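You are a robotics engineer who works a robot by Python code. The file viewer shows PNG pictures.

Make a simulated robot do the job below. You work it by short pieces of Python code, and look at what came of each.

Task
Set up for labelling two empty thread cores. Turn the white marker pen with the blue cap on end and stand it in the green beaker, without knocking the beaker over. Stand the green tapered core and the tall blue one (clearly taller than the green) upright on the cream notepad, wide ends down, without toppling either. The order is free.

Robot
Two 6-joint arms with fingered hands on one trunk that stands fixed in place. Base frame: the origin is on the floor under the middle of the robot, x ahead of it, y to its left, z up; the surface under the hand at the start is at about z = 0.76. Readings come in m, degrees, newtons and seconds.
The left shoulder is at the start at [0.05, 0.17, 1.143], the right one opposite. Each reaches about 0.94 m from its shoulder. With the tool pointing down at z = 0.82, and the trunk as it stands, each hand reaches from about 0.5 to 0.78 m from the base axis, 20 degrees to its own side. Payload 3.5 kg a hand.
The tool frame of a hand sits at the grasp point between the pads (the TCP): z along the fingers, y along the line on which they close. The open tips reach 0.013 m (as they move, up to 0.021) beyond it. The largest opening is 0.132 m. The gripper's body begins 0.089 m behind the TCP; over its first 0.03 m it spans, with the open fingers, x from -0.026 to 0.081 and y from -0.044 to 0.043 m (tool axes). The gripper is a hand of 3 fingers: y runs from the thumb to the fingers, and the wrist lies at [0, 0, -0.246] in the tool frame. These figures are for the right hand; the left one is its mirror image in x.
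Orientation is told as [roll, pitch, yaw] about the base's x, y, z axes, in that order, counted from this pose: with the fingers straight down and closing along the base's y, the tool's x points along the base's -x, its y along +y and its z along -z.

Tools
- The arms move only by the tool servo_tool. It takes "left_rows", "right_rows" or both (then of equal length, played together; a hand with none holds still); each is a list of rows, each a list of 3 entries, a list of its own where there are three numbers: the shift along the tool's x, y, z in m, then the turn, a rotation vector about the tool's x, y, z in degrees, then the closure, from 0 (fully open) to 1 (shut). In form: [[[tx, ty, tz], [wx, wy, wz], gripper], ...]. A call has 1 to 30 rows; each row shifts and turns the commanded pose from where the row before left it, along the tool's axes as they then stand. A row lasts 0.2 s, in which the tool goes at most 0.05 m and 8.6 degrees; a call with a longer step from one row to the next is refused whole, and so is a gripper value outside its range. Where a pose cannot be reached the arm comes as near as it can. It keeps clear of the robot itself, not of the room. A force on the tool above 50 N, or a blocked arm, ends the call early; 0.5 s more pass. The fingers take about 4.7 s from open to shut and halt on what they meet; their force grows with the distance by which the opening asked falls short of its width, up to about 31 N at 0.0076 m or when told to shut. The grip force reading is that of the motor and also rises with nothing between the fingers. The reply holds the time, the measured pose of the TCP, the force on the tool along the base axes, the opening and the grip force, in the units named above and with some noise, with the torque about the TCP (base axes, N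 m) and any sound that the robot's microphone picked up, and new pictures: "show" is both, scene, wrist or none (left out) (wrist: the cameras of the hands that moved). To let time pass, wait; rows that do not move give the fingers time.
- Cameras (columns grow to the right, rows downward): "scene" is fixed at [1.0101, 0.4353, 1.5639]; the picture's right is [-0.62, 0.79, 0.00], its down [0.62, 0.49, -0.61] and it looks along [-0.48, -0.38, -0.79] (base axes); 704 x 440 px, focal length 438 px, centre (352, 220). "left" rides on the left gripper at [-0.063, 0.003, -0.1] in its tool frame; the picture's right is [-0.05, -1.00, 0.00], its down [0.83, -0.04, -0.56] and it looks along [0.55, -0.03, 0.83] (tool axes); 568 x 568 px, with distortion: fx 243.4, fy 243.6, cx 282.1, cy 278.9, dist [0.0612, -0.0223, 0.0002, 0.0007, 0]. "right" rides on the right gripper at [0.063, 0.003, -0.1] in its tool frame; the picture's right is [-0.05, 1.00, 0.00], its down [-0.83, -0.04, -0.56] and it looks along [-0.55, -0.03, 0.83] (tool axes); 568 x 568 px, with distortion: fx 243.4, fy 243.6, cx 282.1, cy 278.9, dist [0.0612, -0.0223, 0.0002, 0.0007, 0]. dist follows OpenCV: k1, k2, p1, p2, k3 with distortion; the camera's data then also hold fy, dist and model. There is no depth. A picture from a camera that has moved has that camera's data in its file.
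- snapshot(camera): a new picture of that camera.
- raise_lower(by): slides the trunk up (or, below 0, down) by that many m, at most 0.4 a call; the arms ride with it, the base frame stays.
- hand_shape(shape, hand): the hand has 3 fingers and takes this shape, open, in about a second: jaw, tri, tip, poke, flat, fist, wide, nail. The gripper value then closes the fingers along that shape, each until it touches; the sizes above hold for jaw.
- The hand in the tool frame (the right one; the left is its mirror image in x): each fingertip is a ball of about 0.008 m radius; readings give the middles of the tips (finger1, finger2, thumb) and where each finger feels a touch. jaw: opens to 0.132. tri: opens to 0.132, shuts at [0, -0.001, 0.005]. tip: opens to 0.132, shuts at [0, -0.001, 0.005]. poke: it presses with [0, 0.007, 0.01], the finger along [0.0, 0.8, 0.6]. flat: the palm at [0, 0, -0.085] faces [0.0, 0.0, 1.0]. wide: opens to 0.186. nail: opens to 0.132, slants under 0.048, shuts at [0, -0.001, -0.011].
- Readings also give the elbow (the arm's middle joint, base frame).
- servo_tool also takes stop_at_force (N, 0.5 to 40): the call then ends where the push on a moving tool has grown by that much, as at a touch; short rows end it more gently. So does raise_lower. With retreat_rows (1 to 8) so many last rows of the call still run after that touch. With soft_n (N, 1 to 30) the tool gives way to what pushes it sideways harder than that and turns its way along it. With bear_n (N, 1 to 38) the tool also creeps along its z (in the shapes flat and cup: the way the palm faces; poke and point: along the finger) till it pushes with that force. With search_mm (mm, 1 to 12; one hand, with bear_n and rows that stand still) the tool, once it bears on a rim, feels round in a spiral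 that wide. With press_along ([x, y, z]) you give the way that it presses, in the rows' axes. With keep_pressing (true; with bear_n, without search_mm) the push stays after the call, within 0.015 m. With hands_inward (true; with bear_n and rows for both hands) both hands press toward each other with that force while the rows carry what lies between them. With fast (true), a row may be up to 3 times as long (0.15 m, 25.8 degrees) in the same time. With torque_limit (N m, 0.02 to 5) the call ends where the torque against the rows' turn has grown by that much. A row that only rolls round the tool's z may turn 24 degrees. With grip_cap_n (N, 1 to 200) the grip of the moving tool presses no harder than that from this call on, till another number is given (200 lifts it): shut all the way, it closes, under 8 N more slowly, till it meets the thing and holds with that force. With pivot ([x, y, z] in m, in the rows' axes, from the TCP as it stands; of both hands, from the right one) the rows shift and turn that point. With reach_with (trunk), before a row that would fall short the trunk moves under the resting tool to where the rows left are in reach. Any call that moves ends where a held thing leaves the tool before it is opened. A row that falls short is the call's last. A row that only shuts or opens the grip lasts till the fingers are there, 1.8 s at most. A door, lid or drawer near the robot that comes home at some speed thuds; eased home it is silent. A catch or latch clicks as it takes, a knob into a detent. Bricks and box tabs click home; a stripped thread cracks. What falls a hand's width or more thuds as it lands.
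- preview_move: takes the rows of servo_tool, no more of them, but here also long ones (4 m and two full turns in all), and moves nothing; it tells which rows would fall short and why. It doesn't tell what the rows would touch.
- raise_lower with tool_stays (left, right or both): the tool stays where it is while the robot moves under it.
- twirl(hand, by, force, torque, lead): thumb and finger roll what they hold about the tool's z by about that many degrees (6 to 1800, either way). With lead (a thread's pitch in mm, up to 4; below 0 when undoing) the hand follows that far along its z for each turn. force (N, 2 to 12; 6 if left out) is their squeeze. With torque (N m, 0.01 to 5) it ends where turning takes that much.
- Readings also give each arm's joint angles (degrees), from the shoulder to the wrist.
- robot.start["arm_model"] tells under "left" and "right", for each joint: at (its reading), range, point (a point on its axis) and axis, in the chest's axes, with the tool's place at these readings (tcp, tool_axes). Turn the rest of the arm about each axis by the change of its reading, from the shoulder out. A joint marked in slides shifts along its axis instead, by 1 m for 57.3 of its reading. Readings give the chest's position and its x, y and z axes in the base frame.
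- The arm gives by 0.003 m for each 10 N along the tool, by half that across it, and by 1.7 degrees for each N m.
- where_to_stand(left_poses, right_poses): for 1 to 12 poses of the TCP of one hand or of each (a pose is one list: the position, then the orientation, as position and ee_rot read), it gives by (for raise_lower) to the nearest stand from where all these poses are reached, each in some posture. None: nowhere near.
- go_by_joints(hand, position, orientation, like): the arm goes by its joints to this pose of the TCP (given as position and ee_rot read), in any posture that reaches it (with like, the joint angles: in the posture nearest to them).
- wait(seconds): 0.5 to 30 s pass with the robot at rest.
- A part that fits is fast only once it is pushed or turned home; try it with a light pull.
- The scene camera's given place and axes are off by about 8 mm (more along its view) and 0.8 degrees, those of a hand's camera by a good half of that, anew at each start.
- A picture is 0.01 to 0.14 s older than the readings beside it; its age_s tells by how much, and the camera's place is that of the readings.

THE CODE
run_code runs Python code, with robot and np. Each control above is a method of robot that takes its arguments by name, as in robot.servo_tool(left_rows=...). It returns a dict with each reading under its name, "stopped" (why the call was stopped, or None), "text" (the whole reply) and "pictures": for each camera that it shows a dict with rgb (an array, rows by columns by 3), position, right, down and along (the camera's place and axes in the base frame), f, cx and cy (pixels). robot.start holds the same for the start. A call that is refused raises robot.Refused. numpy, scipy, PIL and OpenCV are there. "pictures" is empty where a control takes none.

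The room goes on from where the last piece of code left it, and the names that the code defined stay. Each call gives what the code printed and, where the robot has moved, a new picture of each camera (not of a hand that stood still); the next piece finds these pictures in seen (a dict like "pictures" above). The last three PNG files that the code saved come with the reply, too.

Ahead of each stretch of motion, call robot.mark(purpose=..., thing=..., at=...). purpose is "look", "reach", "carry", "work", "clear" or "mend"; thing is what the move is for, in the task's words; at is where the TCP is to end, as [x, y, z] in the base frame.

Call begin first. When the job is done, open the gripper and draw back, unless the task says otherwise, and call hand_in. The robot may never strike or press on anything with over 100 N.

Request:
begin()

```text
The code runs in /workdir/runs/start0.
time: 0.0
left_position: [0.5662, 0.3572, 1.066]
left_ee_rot: [0.0, 0.1, 0.1]
left_ft_force: [-0.3, -0.3, -0.8]
left_moment: [0.03, 0.01, -0.02]
left_grip_width: 0.1323
left_finger_force: 0.2
left_shape: jaw
left_fingertips: [[-0.012, 0.0741, 0.0053], [0.0111, 0.0736, 0.0052], [-0.0005, -0.0743, 0.0046]]
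left_joint angles: [19.9, 107.2, 0.0, 8.9, 0.0, -107.2, 70.1]
left_elbow: [0.4753, 0.3228, 1.2824]
right_position: [0.5752, -0.1675, 1.0619]
right_ee_rot: [0.1, 0.0, 0.2]
right_ft_force: [1.3, 0.1, 0.0]
right_moment: [0.04, -0.02, 0.04]
right_grip_width: 0.1316
right_finger_force: 0.1
right_shape: jaw
right_fingertips: [[0.0125, 0.0737, 0.005], [-0.013, 0.0736, 0.0055], [0.0002, -0.0748, 0.0041]]
right_joint angles: [-0.1, 107.5, 0.0, 7.5, 0.0, -107.5, -89.9]
right_elbow: [0.4775, -0.1683, 1.2786]
trunk travel left (down, up): [-0.628, 0.082]
chest position: [0.0019, 0.001, 1.1431]
chest axes: [[1.0, 0.0, -0.0002], [0.0, 1.0, -0.0002], [0.0002, 0.0002, 1.0]]
at 0 s; pictures: scene, right, left
```

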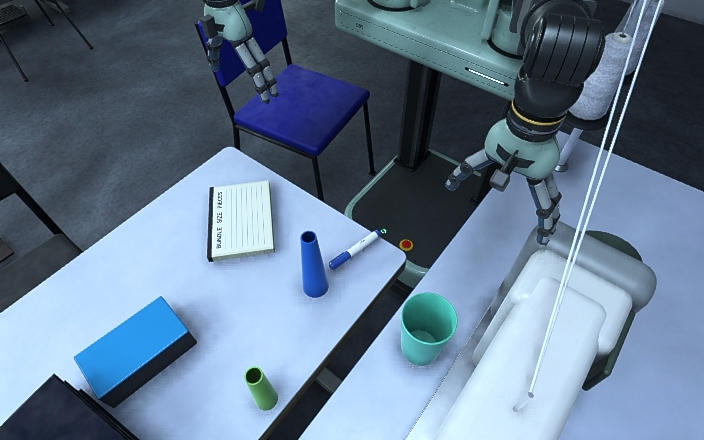

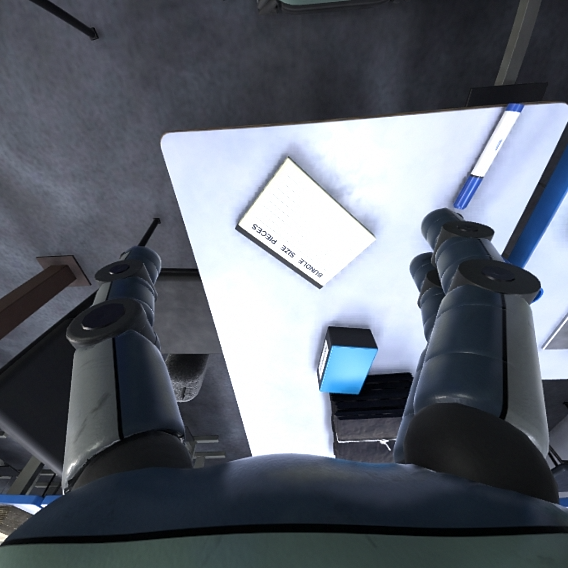

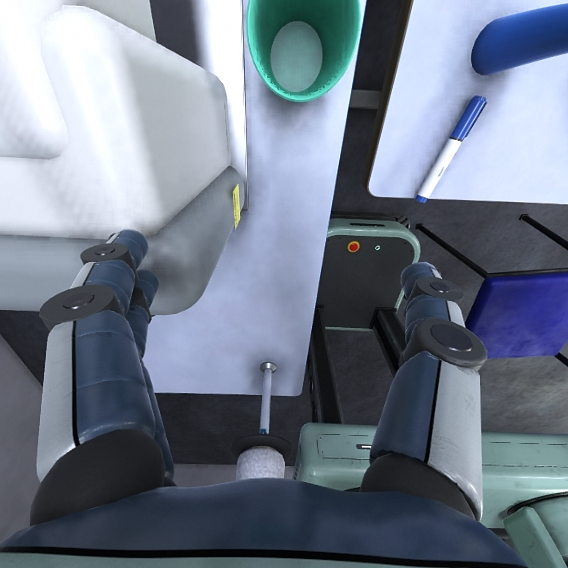

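```python
import numpy as np, cv2
from PIL import Image
s=robot.start
print(s.keys())
for k,p in s['pictures'].items():
    print(k,{a:(b if a!='rgb' else b.shape) for a,b in p.items()})
print(s['arm_model'])
im=Image.fromarray(s['pictures']['scene']['rgb'])
im.resize((1408,880),Image.LANCZOS).save('scene2.png')
im.crop((190,160,480,440)).resize((1160,1120),Image.LANCZOS).save('scene_c.png')
```

```text
dict_keys(['stopped', 'text', 'time', 'left_position', 'left_ee_rot', 'left_ft_force', 'left_moment', 'left_grip_width', 'left_finger_force', 'left_shape', 'left_fingertips', 'left_joint angles', 'left_elbow', 'right_position', 'right_ee_rot', 'right_ft_force', 'right_moment', 'right_grip_width', 'right_finger_force', 'right_shape', 'right_fingertips', 'right_joint angles', 'right_elbow', 'trunk travel left (down, up)', 'chest position', 'chest axes', 'pictures', 'arm_model'])
scene {'position': array([1.0101, 0.4353, 1.5639]), 'right': array([-0.619 ,  0.7854,  0.    ]), 'down': array([ 0.6235,  0.4914, -0.6081]), 'along': array([-0.4776, -0.3764, -0.7939]), 'f': 438.4, 'cx': 352.0, 'cy': 220.0, 'age_s': 0.038, 'rgb': (440, 704, 3)}
right {'position': array([ 0.5123, -0.1658,  1.162 ]), 'right': array([ 5.160e-02,  9.987e-01, -6.000e-04]), 'down': array([ 0.8309, -0.0425,  0.5547]), 'along': array([ 0.5539, -0.0291, -0.832 ]), 'f': 243.4, 'cx': 282.1, 'cy': 278.9, 'fy': 243.6, 'dist': array([ 0.0612, -0.0223,  0.0002,  0.0007,  0.    ]), 'model': 'radial', 'age_s': 0.037, 'rgb': (568, 568, 3)}
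left {'position': array([0.6302, 0.3598, 1.1675]), 'right': array([ 5.210e-02, -9.987e-01,  2.000e-04]), 'down': array([-0.8315, -0.0432,  0.5539]), 'along': array([-0.5532, -0.0291, -0.8326]), 'f': 243.4, 'cx': 282.1, 'cy': 278.9, 'fy': 243.6, 'dist': array([ 0.0612, -0.0223,  0.0002,  0.0007,  0.    ]), 'model': 'radial', 'age_s': 0.028, 'rgb': (568, 568, 3)}
{'left': {'at': [19.94, 107.23, 0.01, 8.88, -0.01, -107.2, 70.06], 'range': [[-107.0, 107.0], [38.0, 138.0], [0.0, 0.0], [0.0, 16.0], [-164.0, 164.0], [-115.0, 115.0], [-172.0, 172.0]], 'point': [[0.0498, 0.1698, -0.1293], [0.0498, 0.1697, 0.0007], [0.3192, 0.2674, 0.0897], [0.4762, 0.3244, 0.1415], [0.4762, 0.3244, 0.1415], [0.566, 0.357, 0.1712], [0.5661, 0.357, 0.1062]], 'axis': [[-0.0002, -0.0002, 1.0], [0.341, -0.9401, -0.0001], [0.0, 0.0, 0.0], [0.8978, 0.3256, 0.2964], [-0.8978, -0.3256, -0.2964], [0.341, -0.9401, -0.0003], [-0.0005, -0.0005, 1.0]], 'slides': [False, False, False, True, False, False, False], 'tcp': [0.5661, 0.3571, -0.0752], 'tool_axes': [[-1.0, 0.0, -0.0005], [0.0, 1.0, 0.0005], [0.0005, 0.0005, -1.0]]}, 'right': {'at': [-0.13, 107.55, 0.0, 7.48, -0.01, -107.55, -89.88], 'range': [[-107.0, 107.0], [38.0, 138.0], [0.0, 0.0], [0.0, 16.0], [-164.0, 164.0], [-115.0, 115.0], [-172.0, 172.0]], 'point': [[0.0498, -0.1702, -0.1293], [0.0498, -0.1703, 0.0007], [0.3358, -0.1696, 0.0912], [0.4793, -0.1693, 0.1366], [0.4793, -0.1693, 0.1366], [0.5747, -0.1691, 0.1668], [0.5747, -0.1691, 0.1018]], 'axis': [[0.0002, 0.0002, -1.0], [0.0023, -1.0, -0.0002], [0.0, 0.0, 0.0], [0.9534, 0.0022, 0.3017], [0.9534, 0.0022, 0.3017], [0.0023, -1.0, -0.0001], [0.0002, 0.0001, -1.0]], 'slides': [False, False, False, True, False, False, False], 'tcp': [0.5747, -0.169, -0.0796], 'tool_axes': [[-1.0, -0.0003, -0.0002],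 [-0.0003, 1.0, 0.0001], [0.0002, 0.0001, -1.0]]}}
at 0 s; pictures: scene2.png, scene_c.png
```

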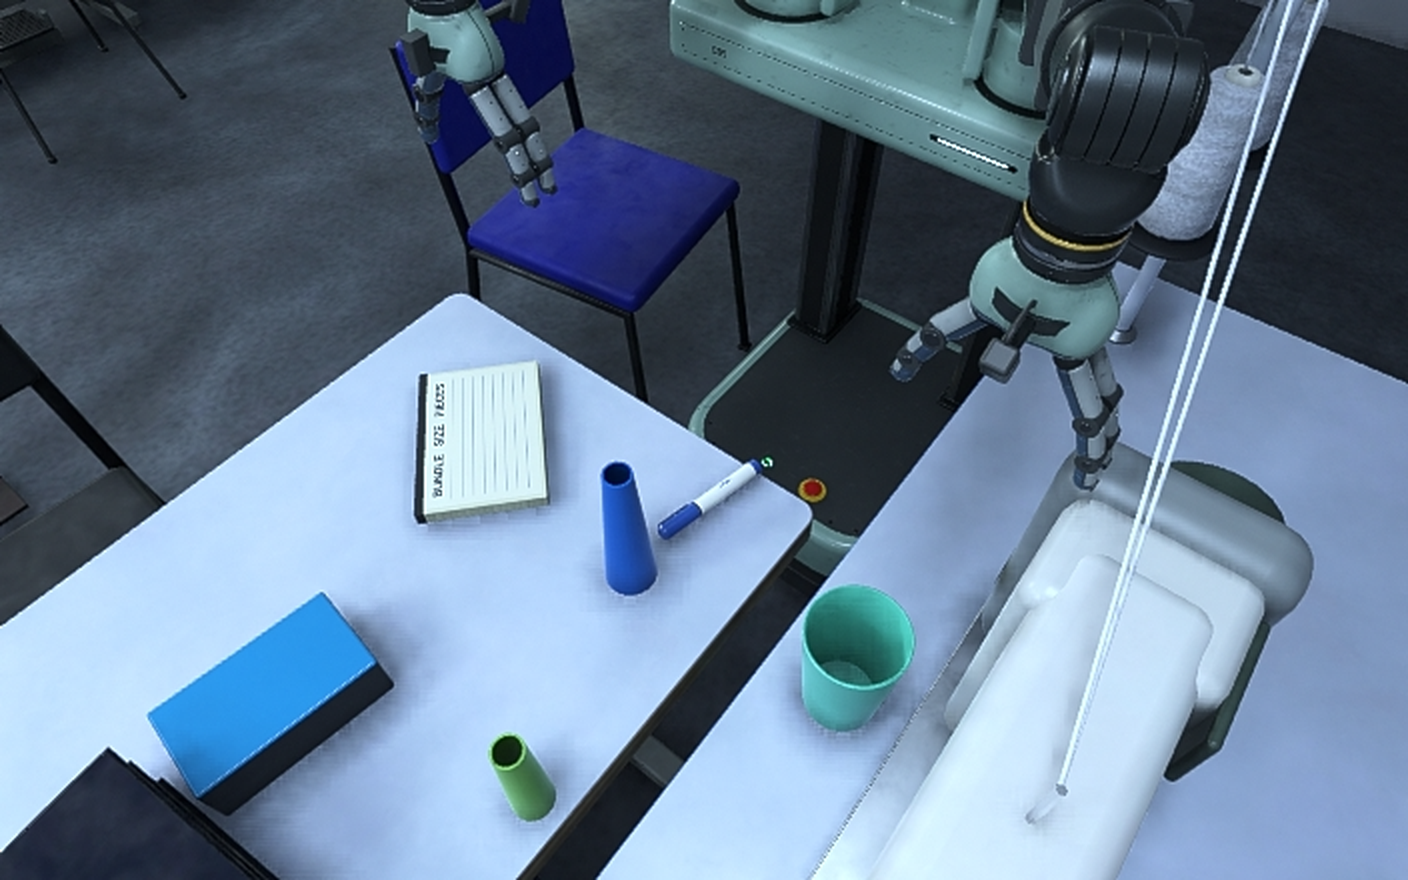

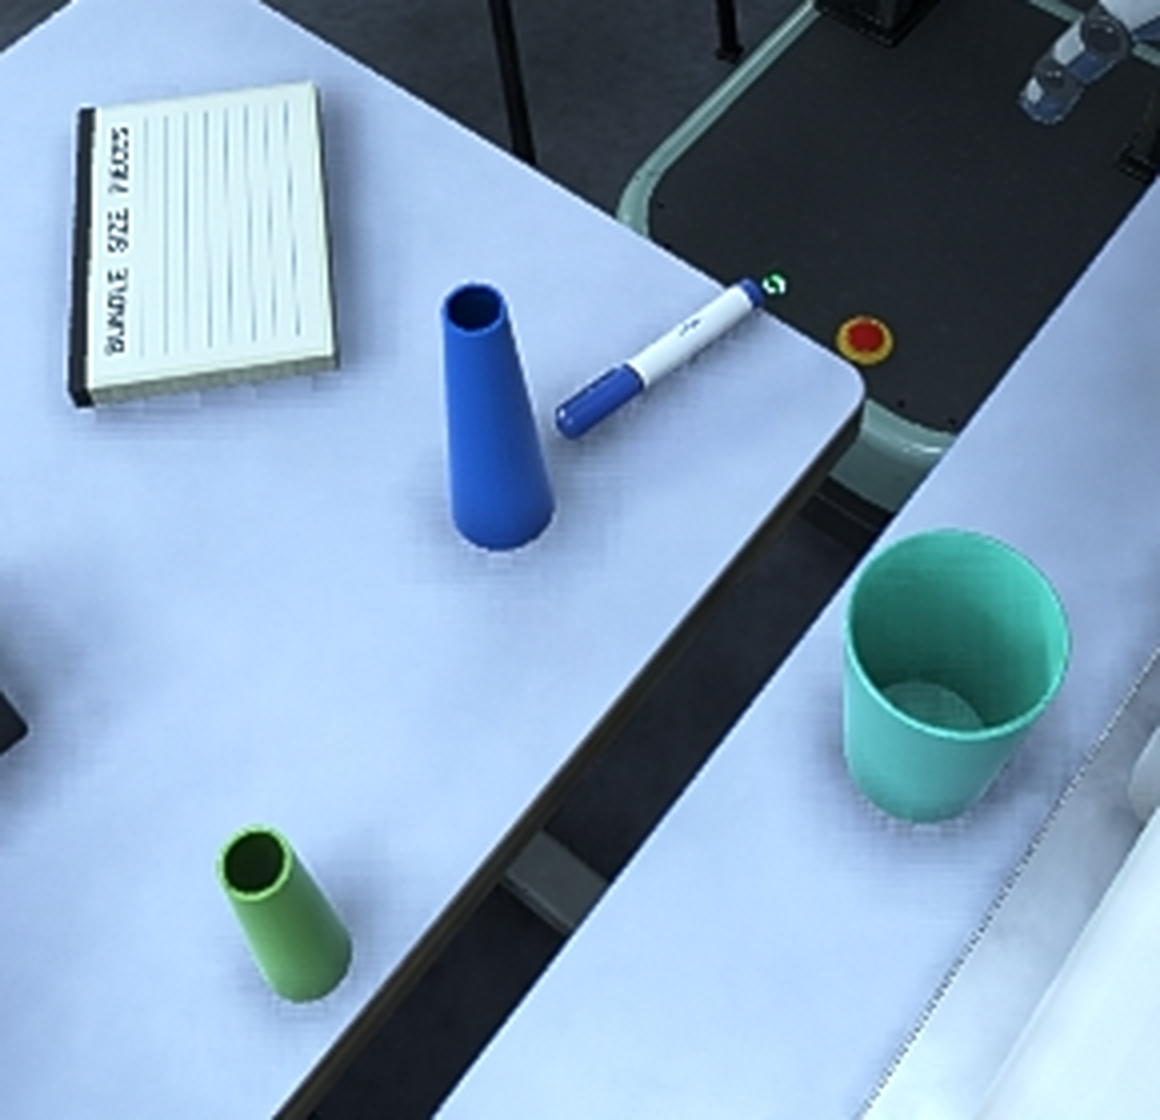

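```python
P0=s['pictures']
def crop(p,box,z,name):
    im=Image.fromarray(p['rgb']).crop(box)
    im=im.resize((im.width*z,im.height*z),Image.BICUBIC)
    a=np.array(im).copy()
    st=10 if z>=4 else 20
    for x in range((box[0]//st+1)*st,box[2],st):
        X=int((x-box[0]+.5)*z)
        cv2.line(a,(X,0),(X,6),(255,255,0),1)
        if x%(2*st)==0: cv2.putText(a,str(x),(X-12,18),0,.4,(255,60,0),1)
    for y in range((box[1]//st+1)*st,box[3],st):
        Y=int((y-box[1]+.5)*z)
        cv2.line(a,(0,Y),(6,Y),(255,255,0),1)
        if y%(2*st)==0: cv2.putText(a,str(y),(8,Y+4),0,.4,(255,60,0),1)
    Image.fromarray(a).save(name)
crop(P0['right'],(200,80,568,320),4,'r.png')
crop(P0['left'],(220,0,568,240),4,'l.png')
crop(P0['scene'],(290,215,470,380),6,'sc.png')
```

```text
at 0 s; pictures: r.png, l.png, sc.png
```

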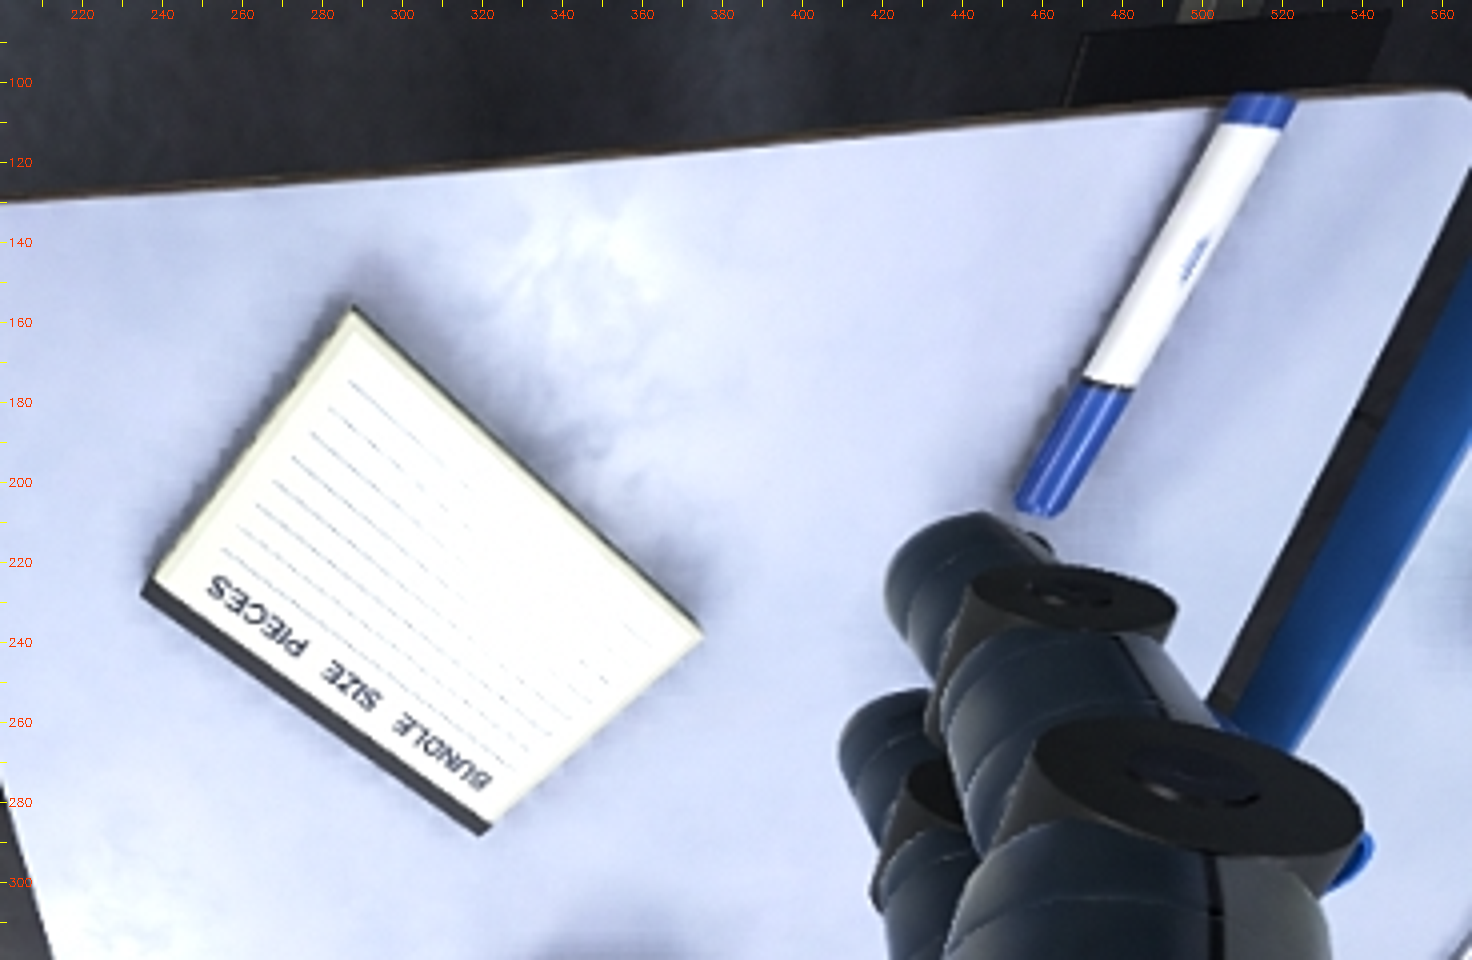

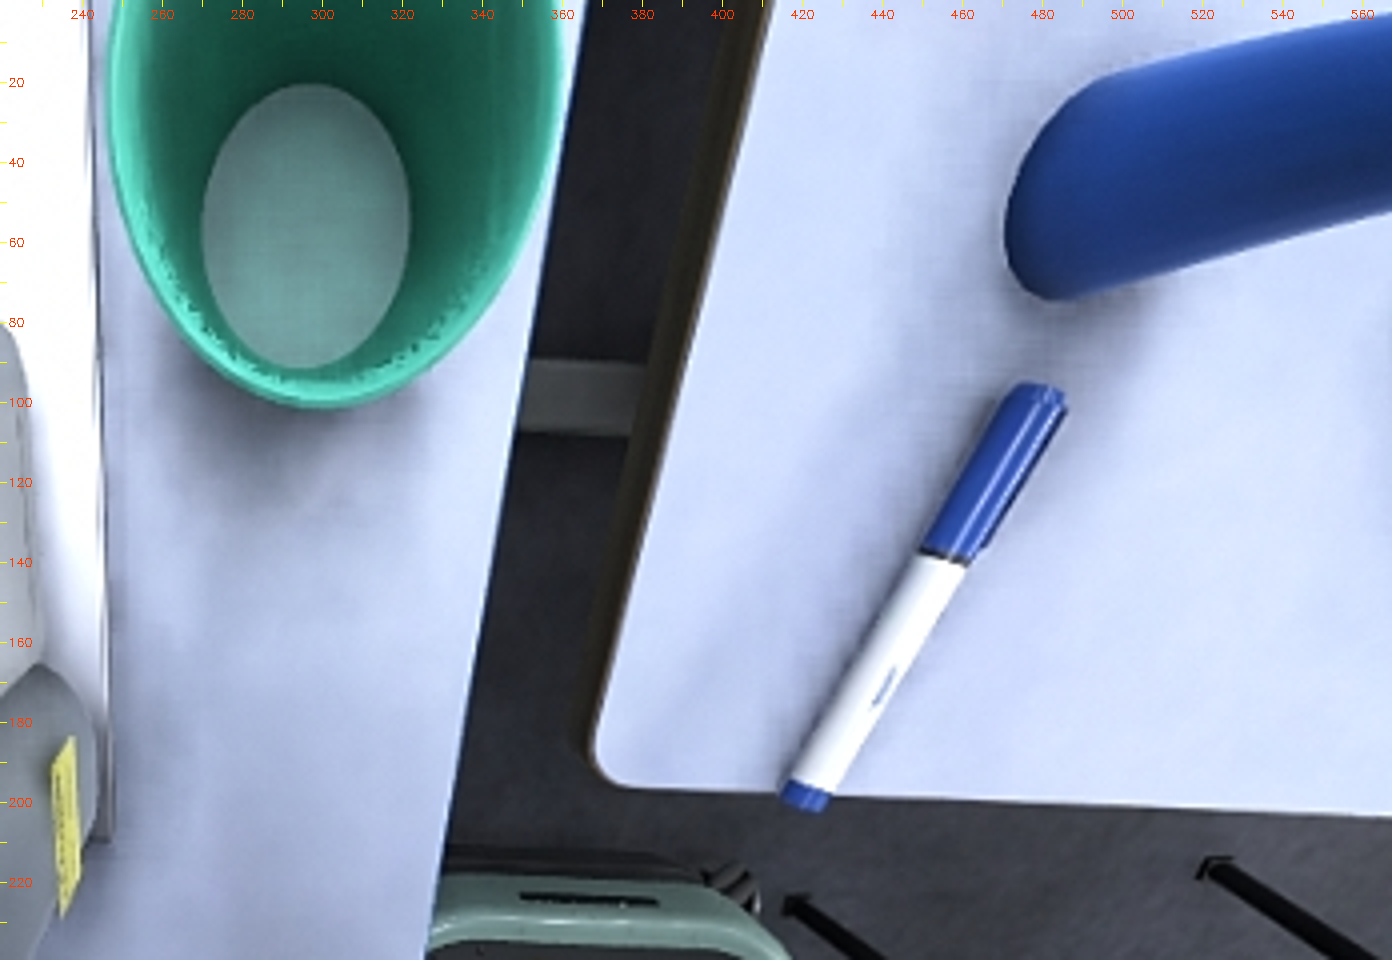

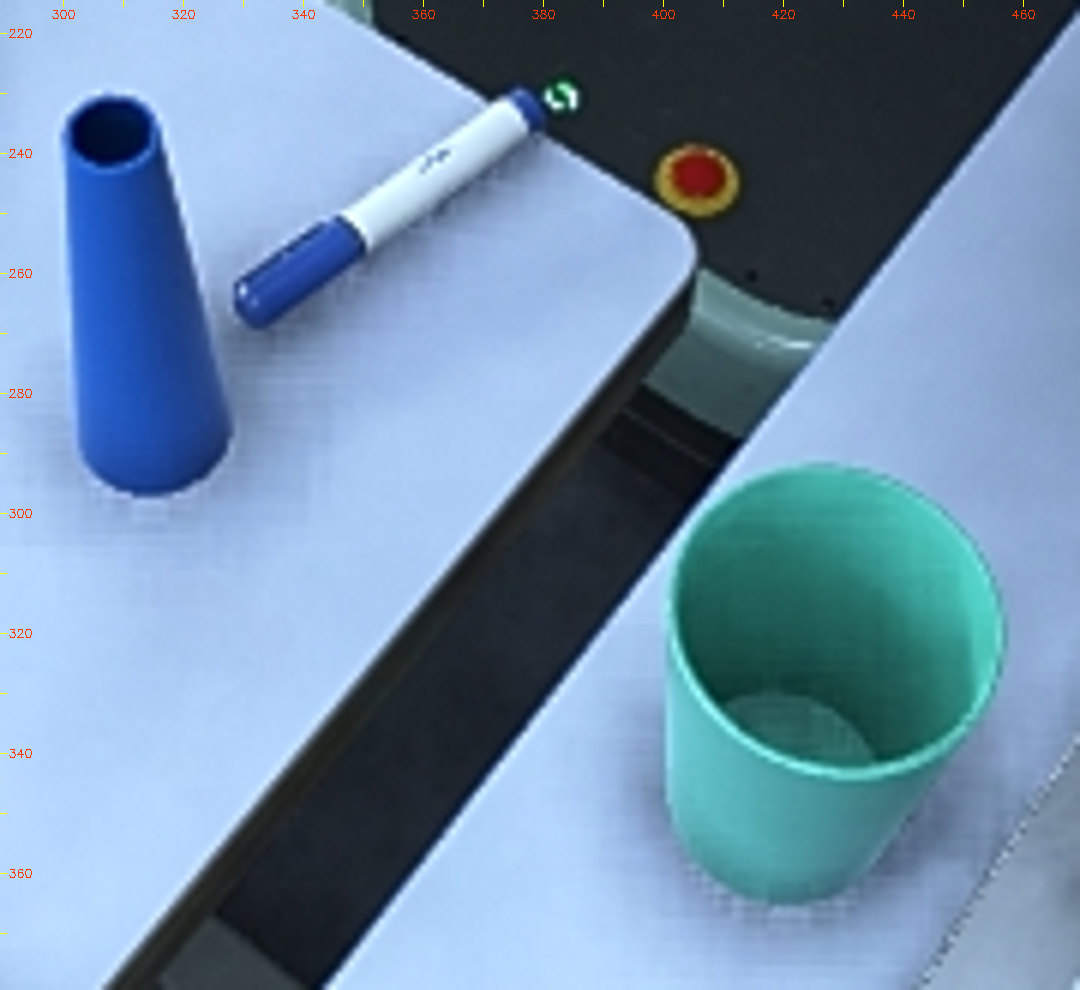

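```python
from scipy.spatial.transform import Rotation as Rot
from scipy.optimize import least_squares
def ray(p,u,v):
    if 'dist' in p:
        K=np.array([[p['f'],0,p['cx']],[0,p['fy'],p['cy']],[0,0,1]])
        x,y=cv2.undistortPointsIter(np.array([[[u,v]]],float),K,np.array(p['dist']),None,None,(3,100,1e-9))[0,0]
    else:
        x,y=(u-p['cx'])/p['f'],(v-p['cy'])/p['f']
    d=x*np.array(p['right'])+y*np.array(p['down'])+np.array(p['along'])
    return np.array(p['position']),d/np.linalg.norm(d)
def proj(p,X):
    X=np.atleast_2d(X)-p['position']
    c=np.stack([X@p['right'],X@p['down'],X@p['along']],1)
    x,y=c[:,0]/c[:,2],c[:,1]/c[:,2]
    if 'dist' in p:
        k1,k2,p1,p2,k3=p['dist']; r2=x*x+y*y; g=1+k1*r2+k2*r2*r2
        x,y=x*g+2*p1*x*y+p2*(r2+2*x*x), y*g+p1*(r2+2*y*y)+2*p2*x*y
    return np.stack([p['cx']+p['f']*x,p['cy']+p.get('fy',p['f'])*y],1)
def onz(p,u,v,z):
    o,d=ray(p,u,v); return o+d*(z-o[2])/d[2]
def tri(obs):
    A=np.zeros((3,3));b=np.zeros(3);rs=[]
    for p,u,v in obs:
        o,d=ray(p,u,v);M=np.eye(3)-np.outer(d,d);A+=M;b+=M@o;rs.append((o,M))
    X=np.linalg.solve(A,b)
    return X.round(4),[round(float(np.linalg.norm(M@(X-o))),4) for o,M in rs]
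S,L,R=P0['scene'],P0['left'],P0['right']
np.set_printoptions(precision=4,suppress=True)
for n,o in dict(capjoin=[(S,348,253.3),(L,455.5,138.5),(R,476.5,175.5)],tailjoin=[(S,376,233.3),(L,421.5,196),(R,513,110.5)],capend=[(S,331,266),(L,479,97),(R,458,207)],tail=[(S,378.5,231.5),(L,420,200),(R,516,103.5)]).items():
    print(n,tri(o),tri(o[1:]))
for n,o in dict(a=[(S,269,181),(R,287.5,156.5)],b=[(S,273.5,249),(R,375,238)],c=[(S,207.5,257.5),(R,320.5,288)],d=[(S,209,187),(R,234.5,227.5)]).items():
    print(n,tri(o))
print('corner',tri([(S,405,255),(L,370,194),(R,566,103)]))
for z in (0.74,0.75,0.76,0.77):
    print(z,'blue',onz(S,315,285.5,z),'green',onz(S,266.3,399,z),'beaker',onz(S,420,347,z),onz(L,296,56,z))
crop(S,(190,165,300,275),9,'a.png')
crop(S,(225,350,305,430),12,'b.png')
```

```text
capjoin (array([0.6088, 0.1135, 0.7692]), [0.0053, 0.0047, 0.0034]) (array([0.6089, 0.1171, 0.7663]), [0.0023, 0.0023])
tailjoin (array([0.5303, 0.1295, 0.7694]), [0.0054, 0.0055, 0.002]) (array([0.5306, 0.1332, 0.7654]), [0.0019, 0.0019])
capend (array([0.6551, 0.1044, 0.7679]), [0.0051, 0.0043, 0.0035]) (array([0.6553, 0.1077, 0.7654]), [0.0023, 0.0023])
tail (array([0.5233, 0.1302, 0.7693]), [0.0048, 0.0054, 0.0023]) (array([0.5237, 0.1333, 0.7655]), [0.0025, 0.0025])
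a (array([ 0.5655, -0.1644,  0.7792]), [0.005, 0.005])
b (array([ 0.6986, -0.0199,  0.7744]), [0.0048, 0.0048])
c (array([ 0.801 , -0.1104,  0.7757]), [0.0074, 0.0074])
d (array([ 0.6678, -0.2593,  0.7781]), [0.0082, 0.0082])
corner (array([0.5269, 0.2068, 0.7544]), [0.0042, 0.0042, 0.0033])
0.74 blue [0.7007 0.0914 0.74  ] green [0.9294 0.175  0.74  ] beaker [0.6763 0.34   0.74  ] [0.6902 0.3451 0.74  ]
0.75 blue [0.7045 0.0956 0.75  ] green [0.9304 0.1781 0.75  ] beaker [0.6804 0.3411 0.75  ] [0.6888 0.3454 0.75  ]
0.76 blue [0.7083 0.0998 0.76  ] green [0.9314 0.1813 0.76  ] beaker [0.6844 0.3423 0.76  ] [0.6874 0.3458 0.76  ]
0.77 blue [0.712 0.104 0.77 ] green [0.9324 0.1845 0.77  ] beaker [0.6885 0.3435 0.77  ] [0.686  0.3461 0.77  ]
at 0 s; pictures: a.png, b.png
```

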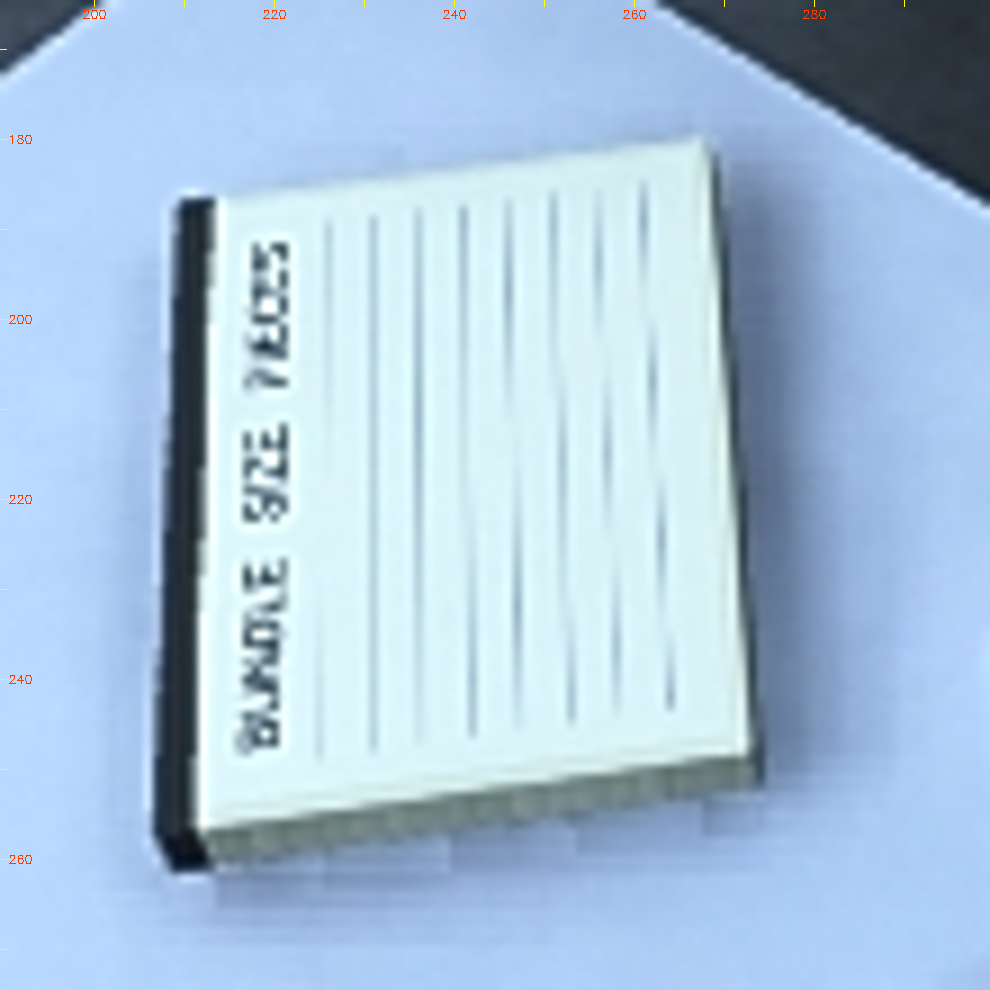

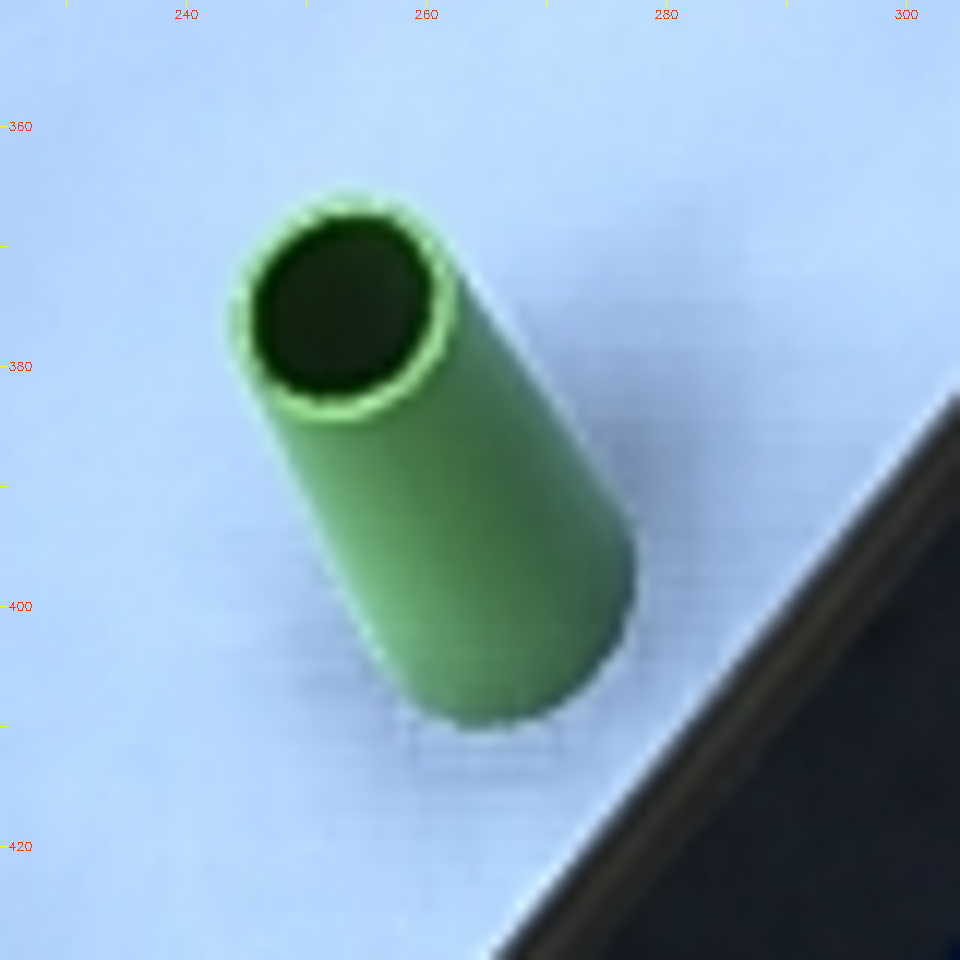

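```python
def avg(cam,n=5):
    ps=[]
    for i in range(n):
        r=robot.snapshot(camera=cam); ps.append(r['pictures'][cam])
    p=dict(ps[0]); p['rgb']=np.mean([q['rgb'] for q in ps],0).round().astype(np.uint8)
    for k in ('position','right','down','along'): p[k]=np.mean([q[k] for q in ps],0)
    p['name']=cam
    return p
S,L,R=avg('scene'),avg('left'),avg('right')
for p in (L,R): print(p['position'],p['right'],p['along'])
crop(S,(380,0,704,440),3,'a.png')
crop(L,(0,0,568,568),2,'b.png')
crop(R,(0,0,568,568),2,'c.png')
```

```text
[0.6302 0.3598 1.1675] [ 0.0521 -0.9987  0.0002] [-0.5532 -0.0291 -0.8326]
[ 0.5123 -0.1658  1.162 ] [ 0.0516  0.9987 -0.0006] [ 0.5539 -0.0291 -0.832 ]
at 0 s; pictures: a.png, b.png, c.png
```

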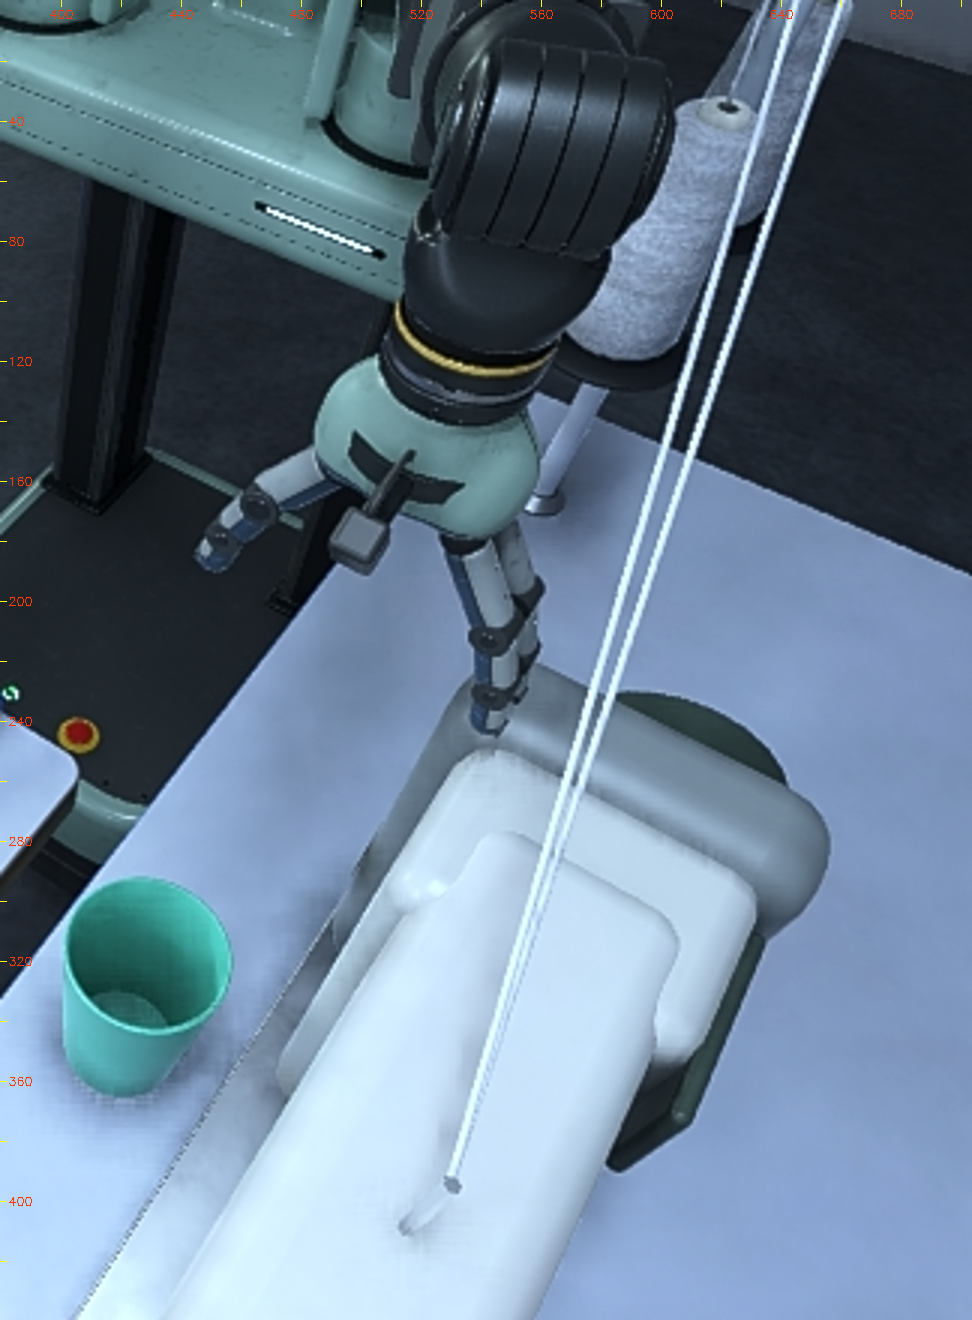

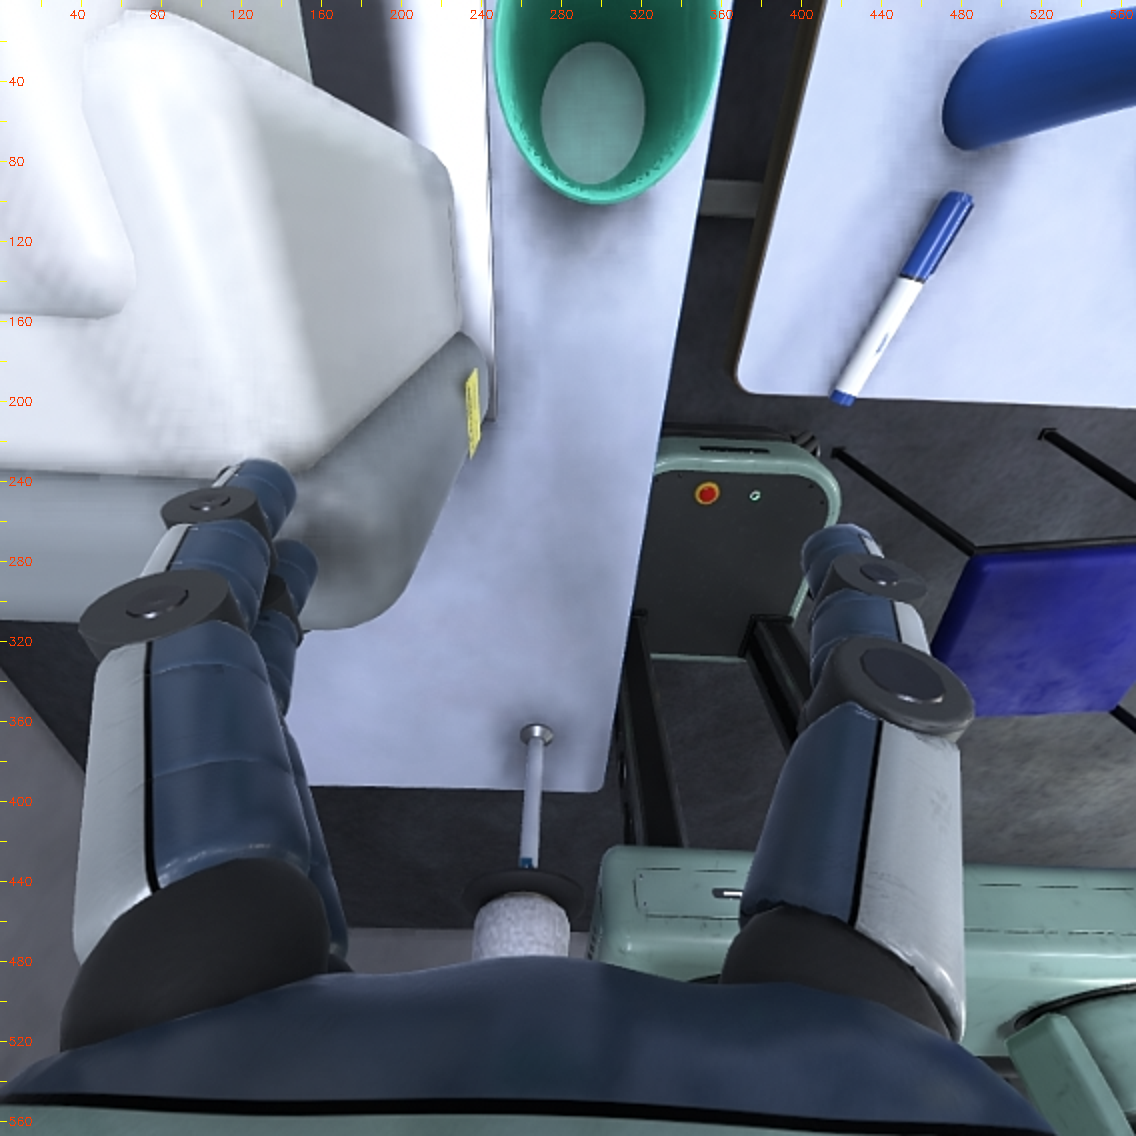

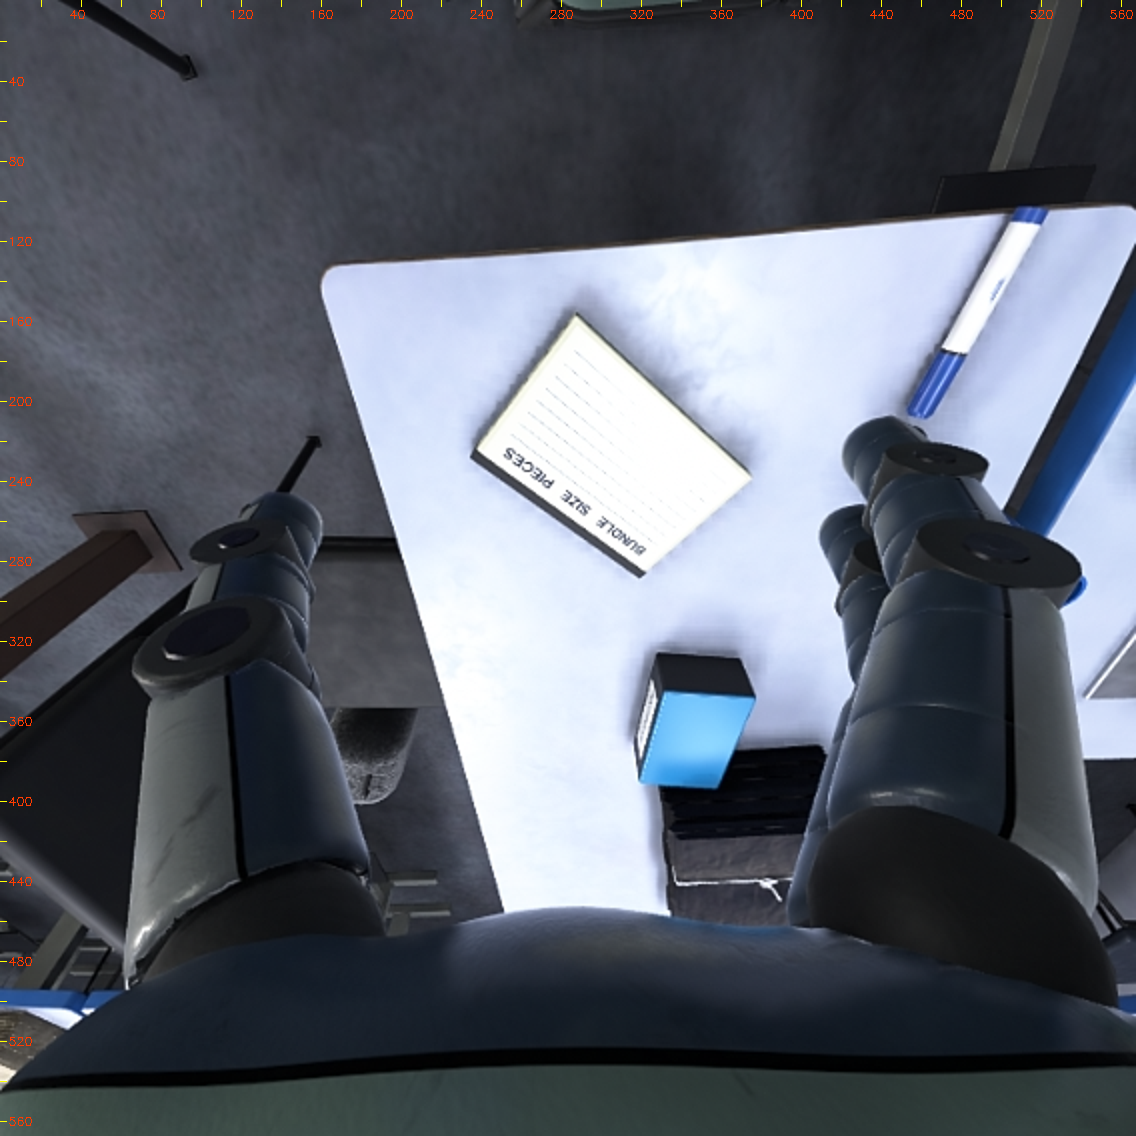

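```python
R0=np.diag([-1.,1,-1])
def rot_of(e): return Rot.from_euler('xyz',e,degrees=True).as_matrix()@R0
def eul_of(M): return Rot.from_matrix(M@R0.T).as_euler('xyz',degrees=True)
TIPS={'right':np.array([[.012,.074,.005],[-.012,.074,.005],[0,-.0746,.0043]])}
TIPS['left']=TIPS['right']*[-1,1,1]
def tool_from_cam(p,hand):
    sg=1 if hand=='right' else -1
    # camera axes in tool frame
    C=np.array([[-.0519,sg*.9987,0],[-sg*.8312,-.0429,-.5543],[-sg*.5536,-.0291,.8323]]).T
    W=np.array([p['right'],p['down'],p['along']]).T
    M=Rot.from_matrix(W@C.T).as_matrix()
    return p['position']-M@np.array([sg*.063,.003,-.1]),M
for p,h in((L,'left'),(R,'right')):
    t,M=tool_from_cam(p,h);print(t,eul_of(M))
def sph(p,c,r,n=40):
    d=c-p['position'];D=np.linalg.norm(d);d/=D
    a=np.cross(d,[.3,.5,.1]);a/=np.linalg.norm(a);b=np.cross(d,a)
    t=np.linspace(0,2*np.pi,n)
    return c-d*r*r/D+r*np.sqrt(1-r*r/D/D)*(np.outer(np.cos(t),a)+np.outer(np.sin(t),b))
def circ(c,r,n=60):
    t=np.linspace(0,2*np.pi,n);return np.array(c)+r*np.stack([np.cos(t),np.sin(t),0*t],1)
def over(p,box,z,name,curves,gam=1):
    q=dict(p); q['rgb']=(255*(p['rgb']/255.)**gam).astype(np.uint8)
    crop(q,box,z,name);a=np.array(Image.open(name))
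    for c in curves:
        uv=(proj(p,c)-box[:2]+.5)*z
        for u in uv:
            if np.all(np.abs(u)<5000): cv2.circle(a,(int(u[0]),int(u[1])),1,(255,0,0),-1)
    Image.fromarray(a).save(name)
tw={}
for p,h in((L,'left'),(R,'right')):
    t,M=tool_from_cam(p,h);tw[h]=t+TIPS[h]@M.T
    over(p,(90,190,480,320),4,h+'.png',[sph(p,c,.008) for c in tw[h]],.7)
over(S,(190,50,570,260),4,'a.png',[sph(S,c,.008,14) for h in tw for c in tw[h]],.7)
```

```text
[0.5673 0.3568 1.0675] [-0.0002 -0.0289  0.0128]
[ 0.5753 -0.1688  1.062 ] [-0.0243 -0.0253  0.018 ]
at 0 s; pictures: left.png, right.png, a.png
```

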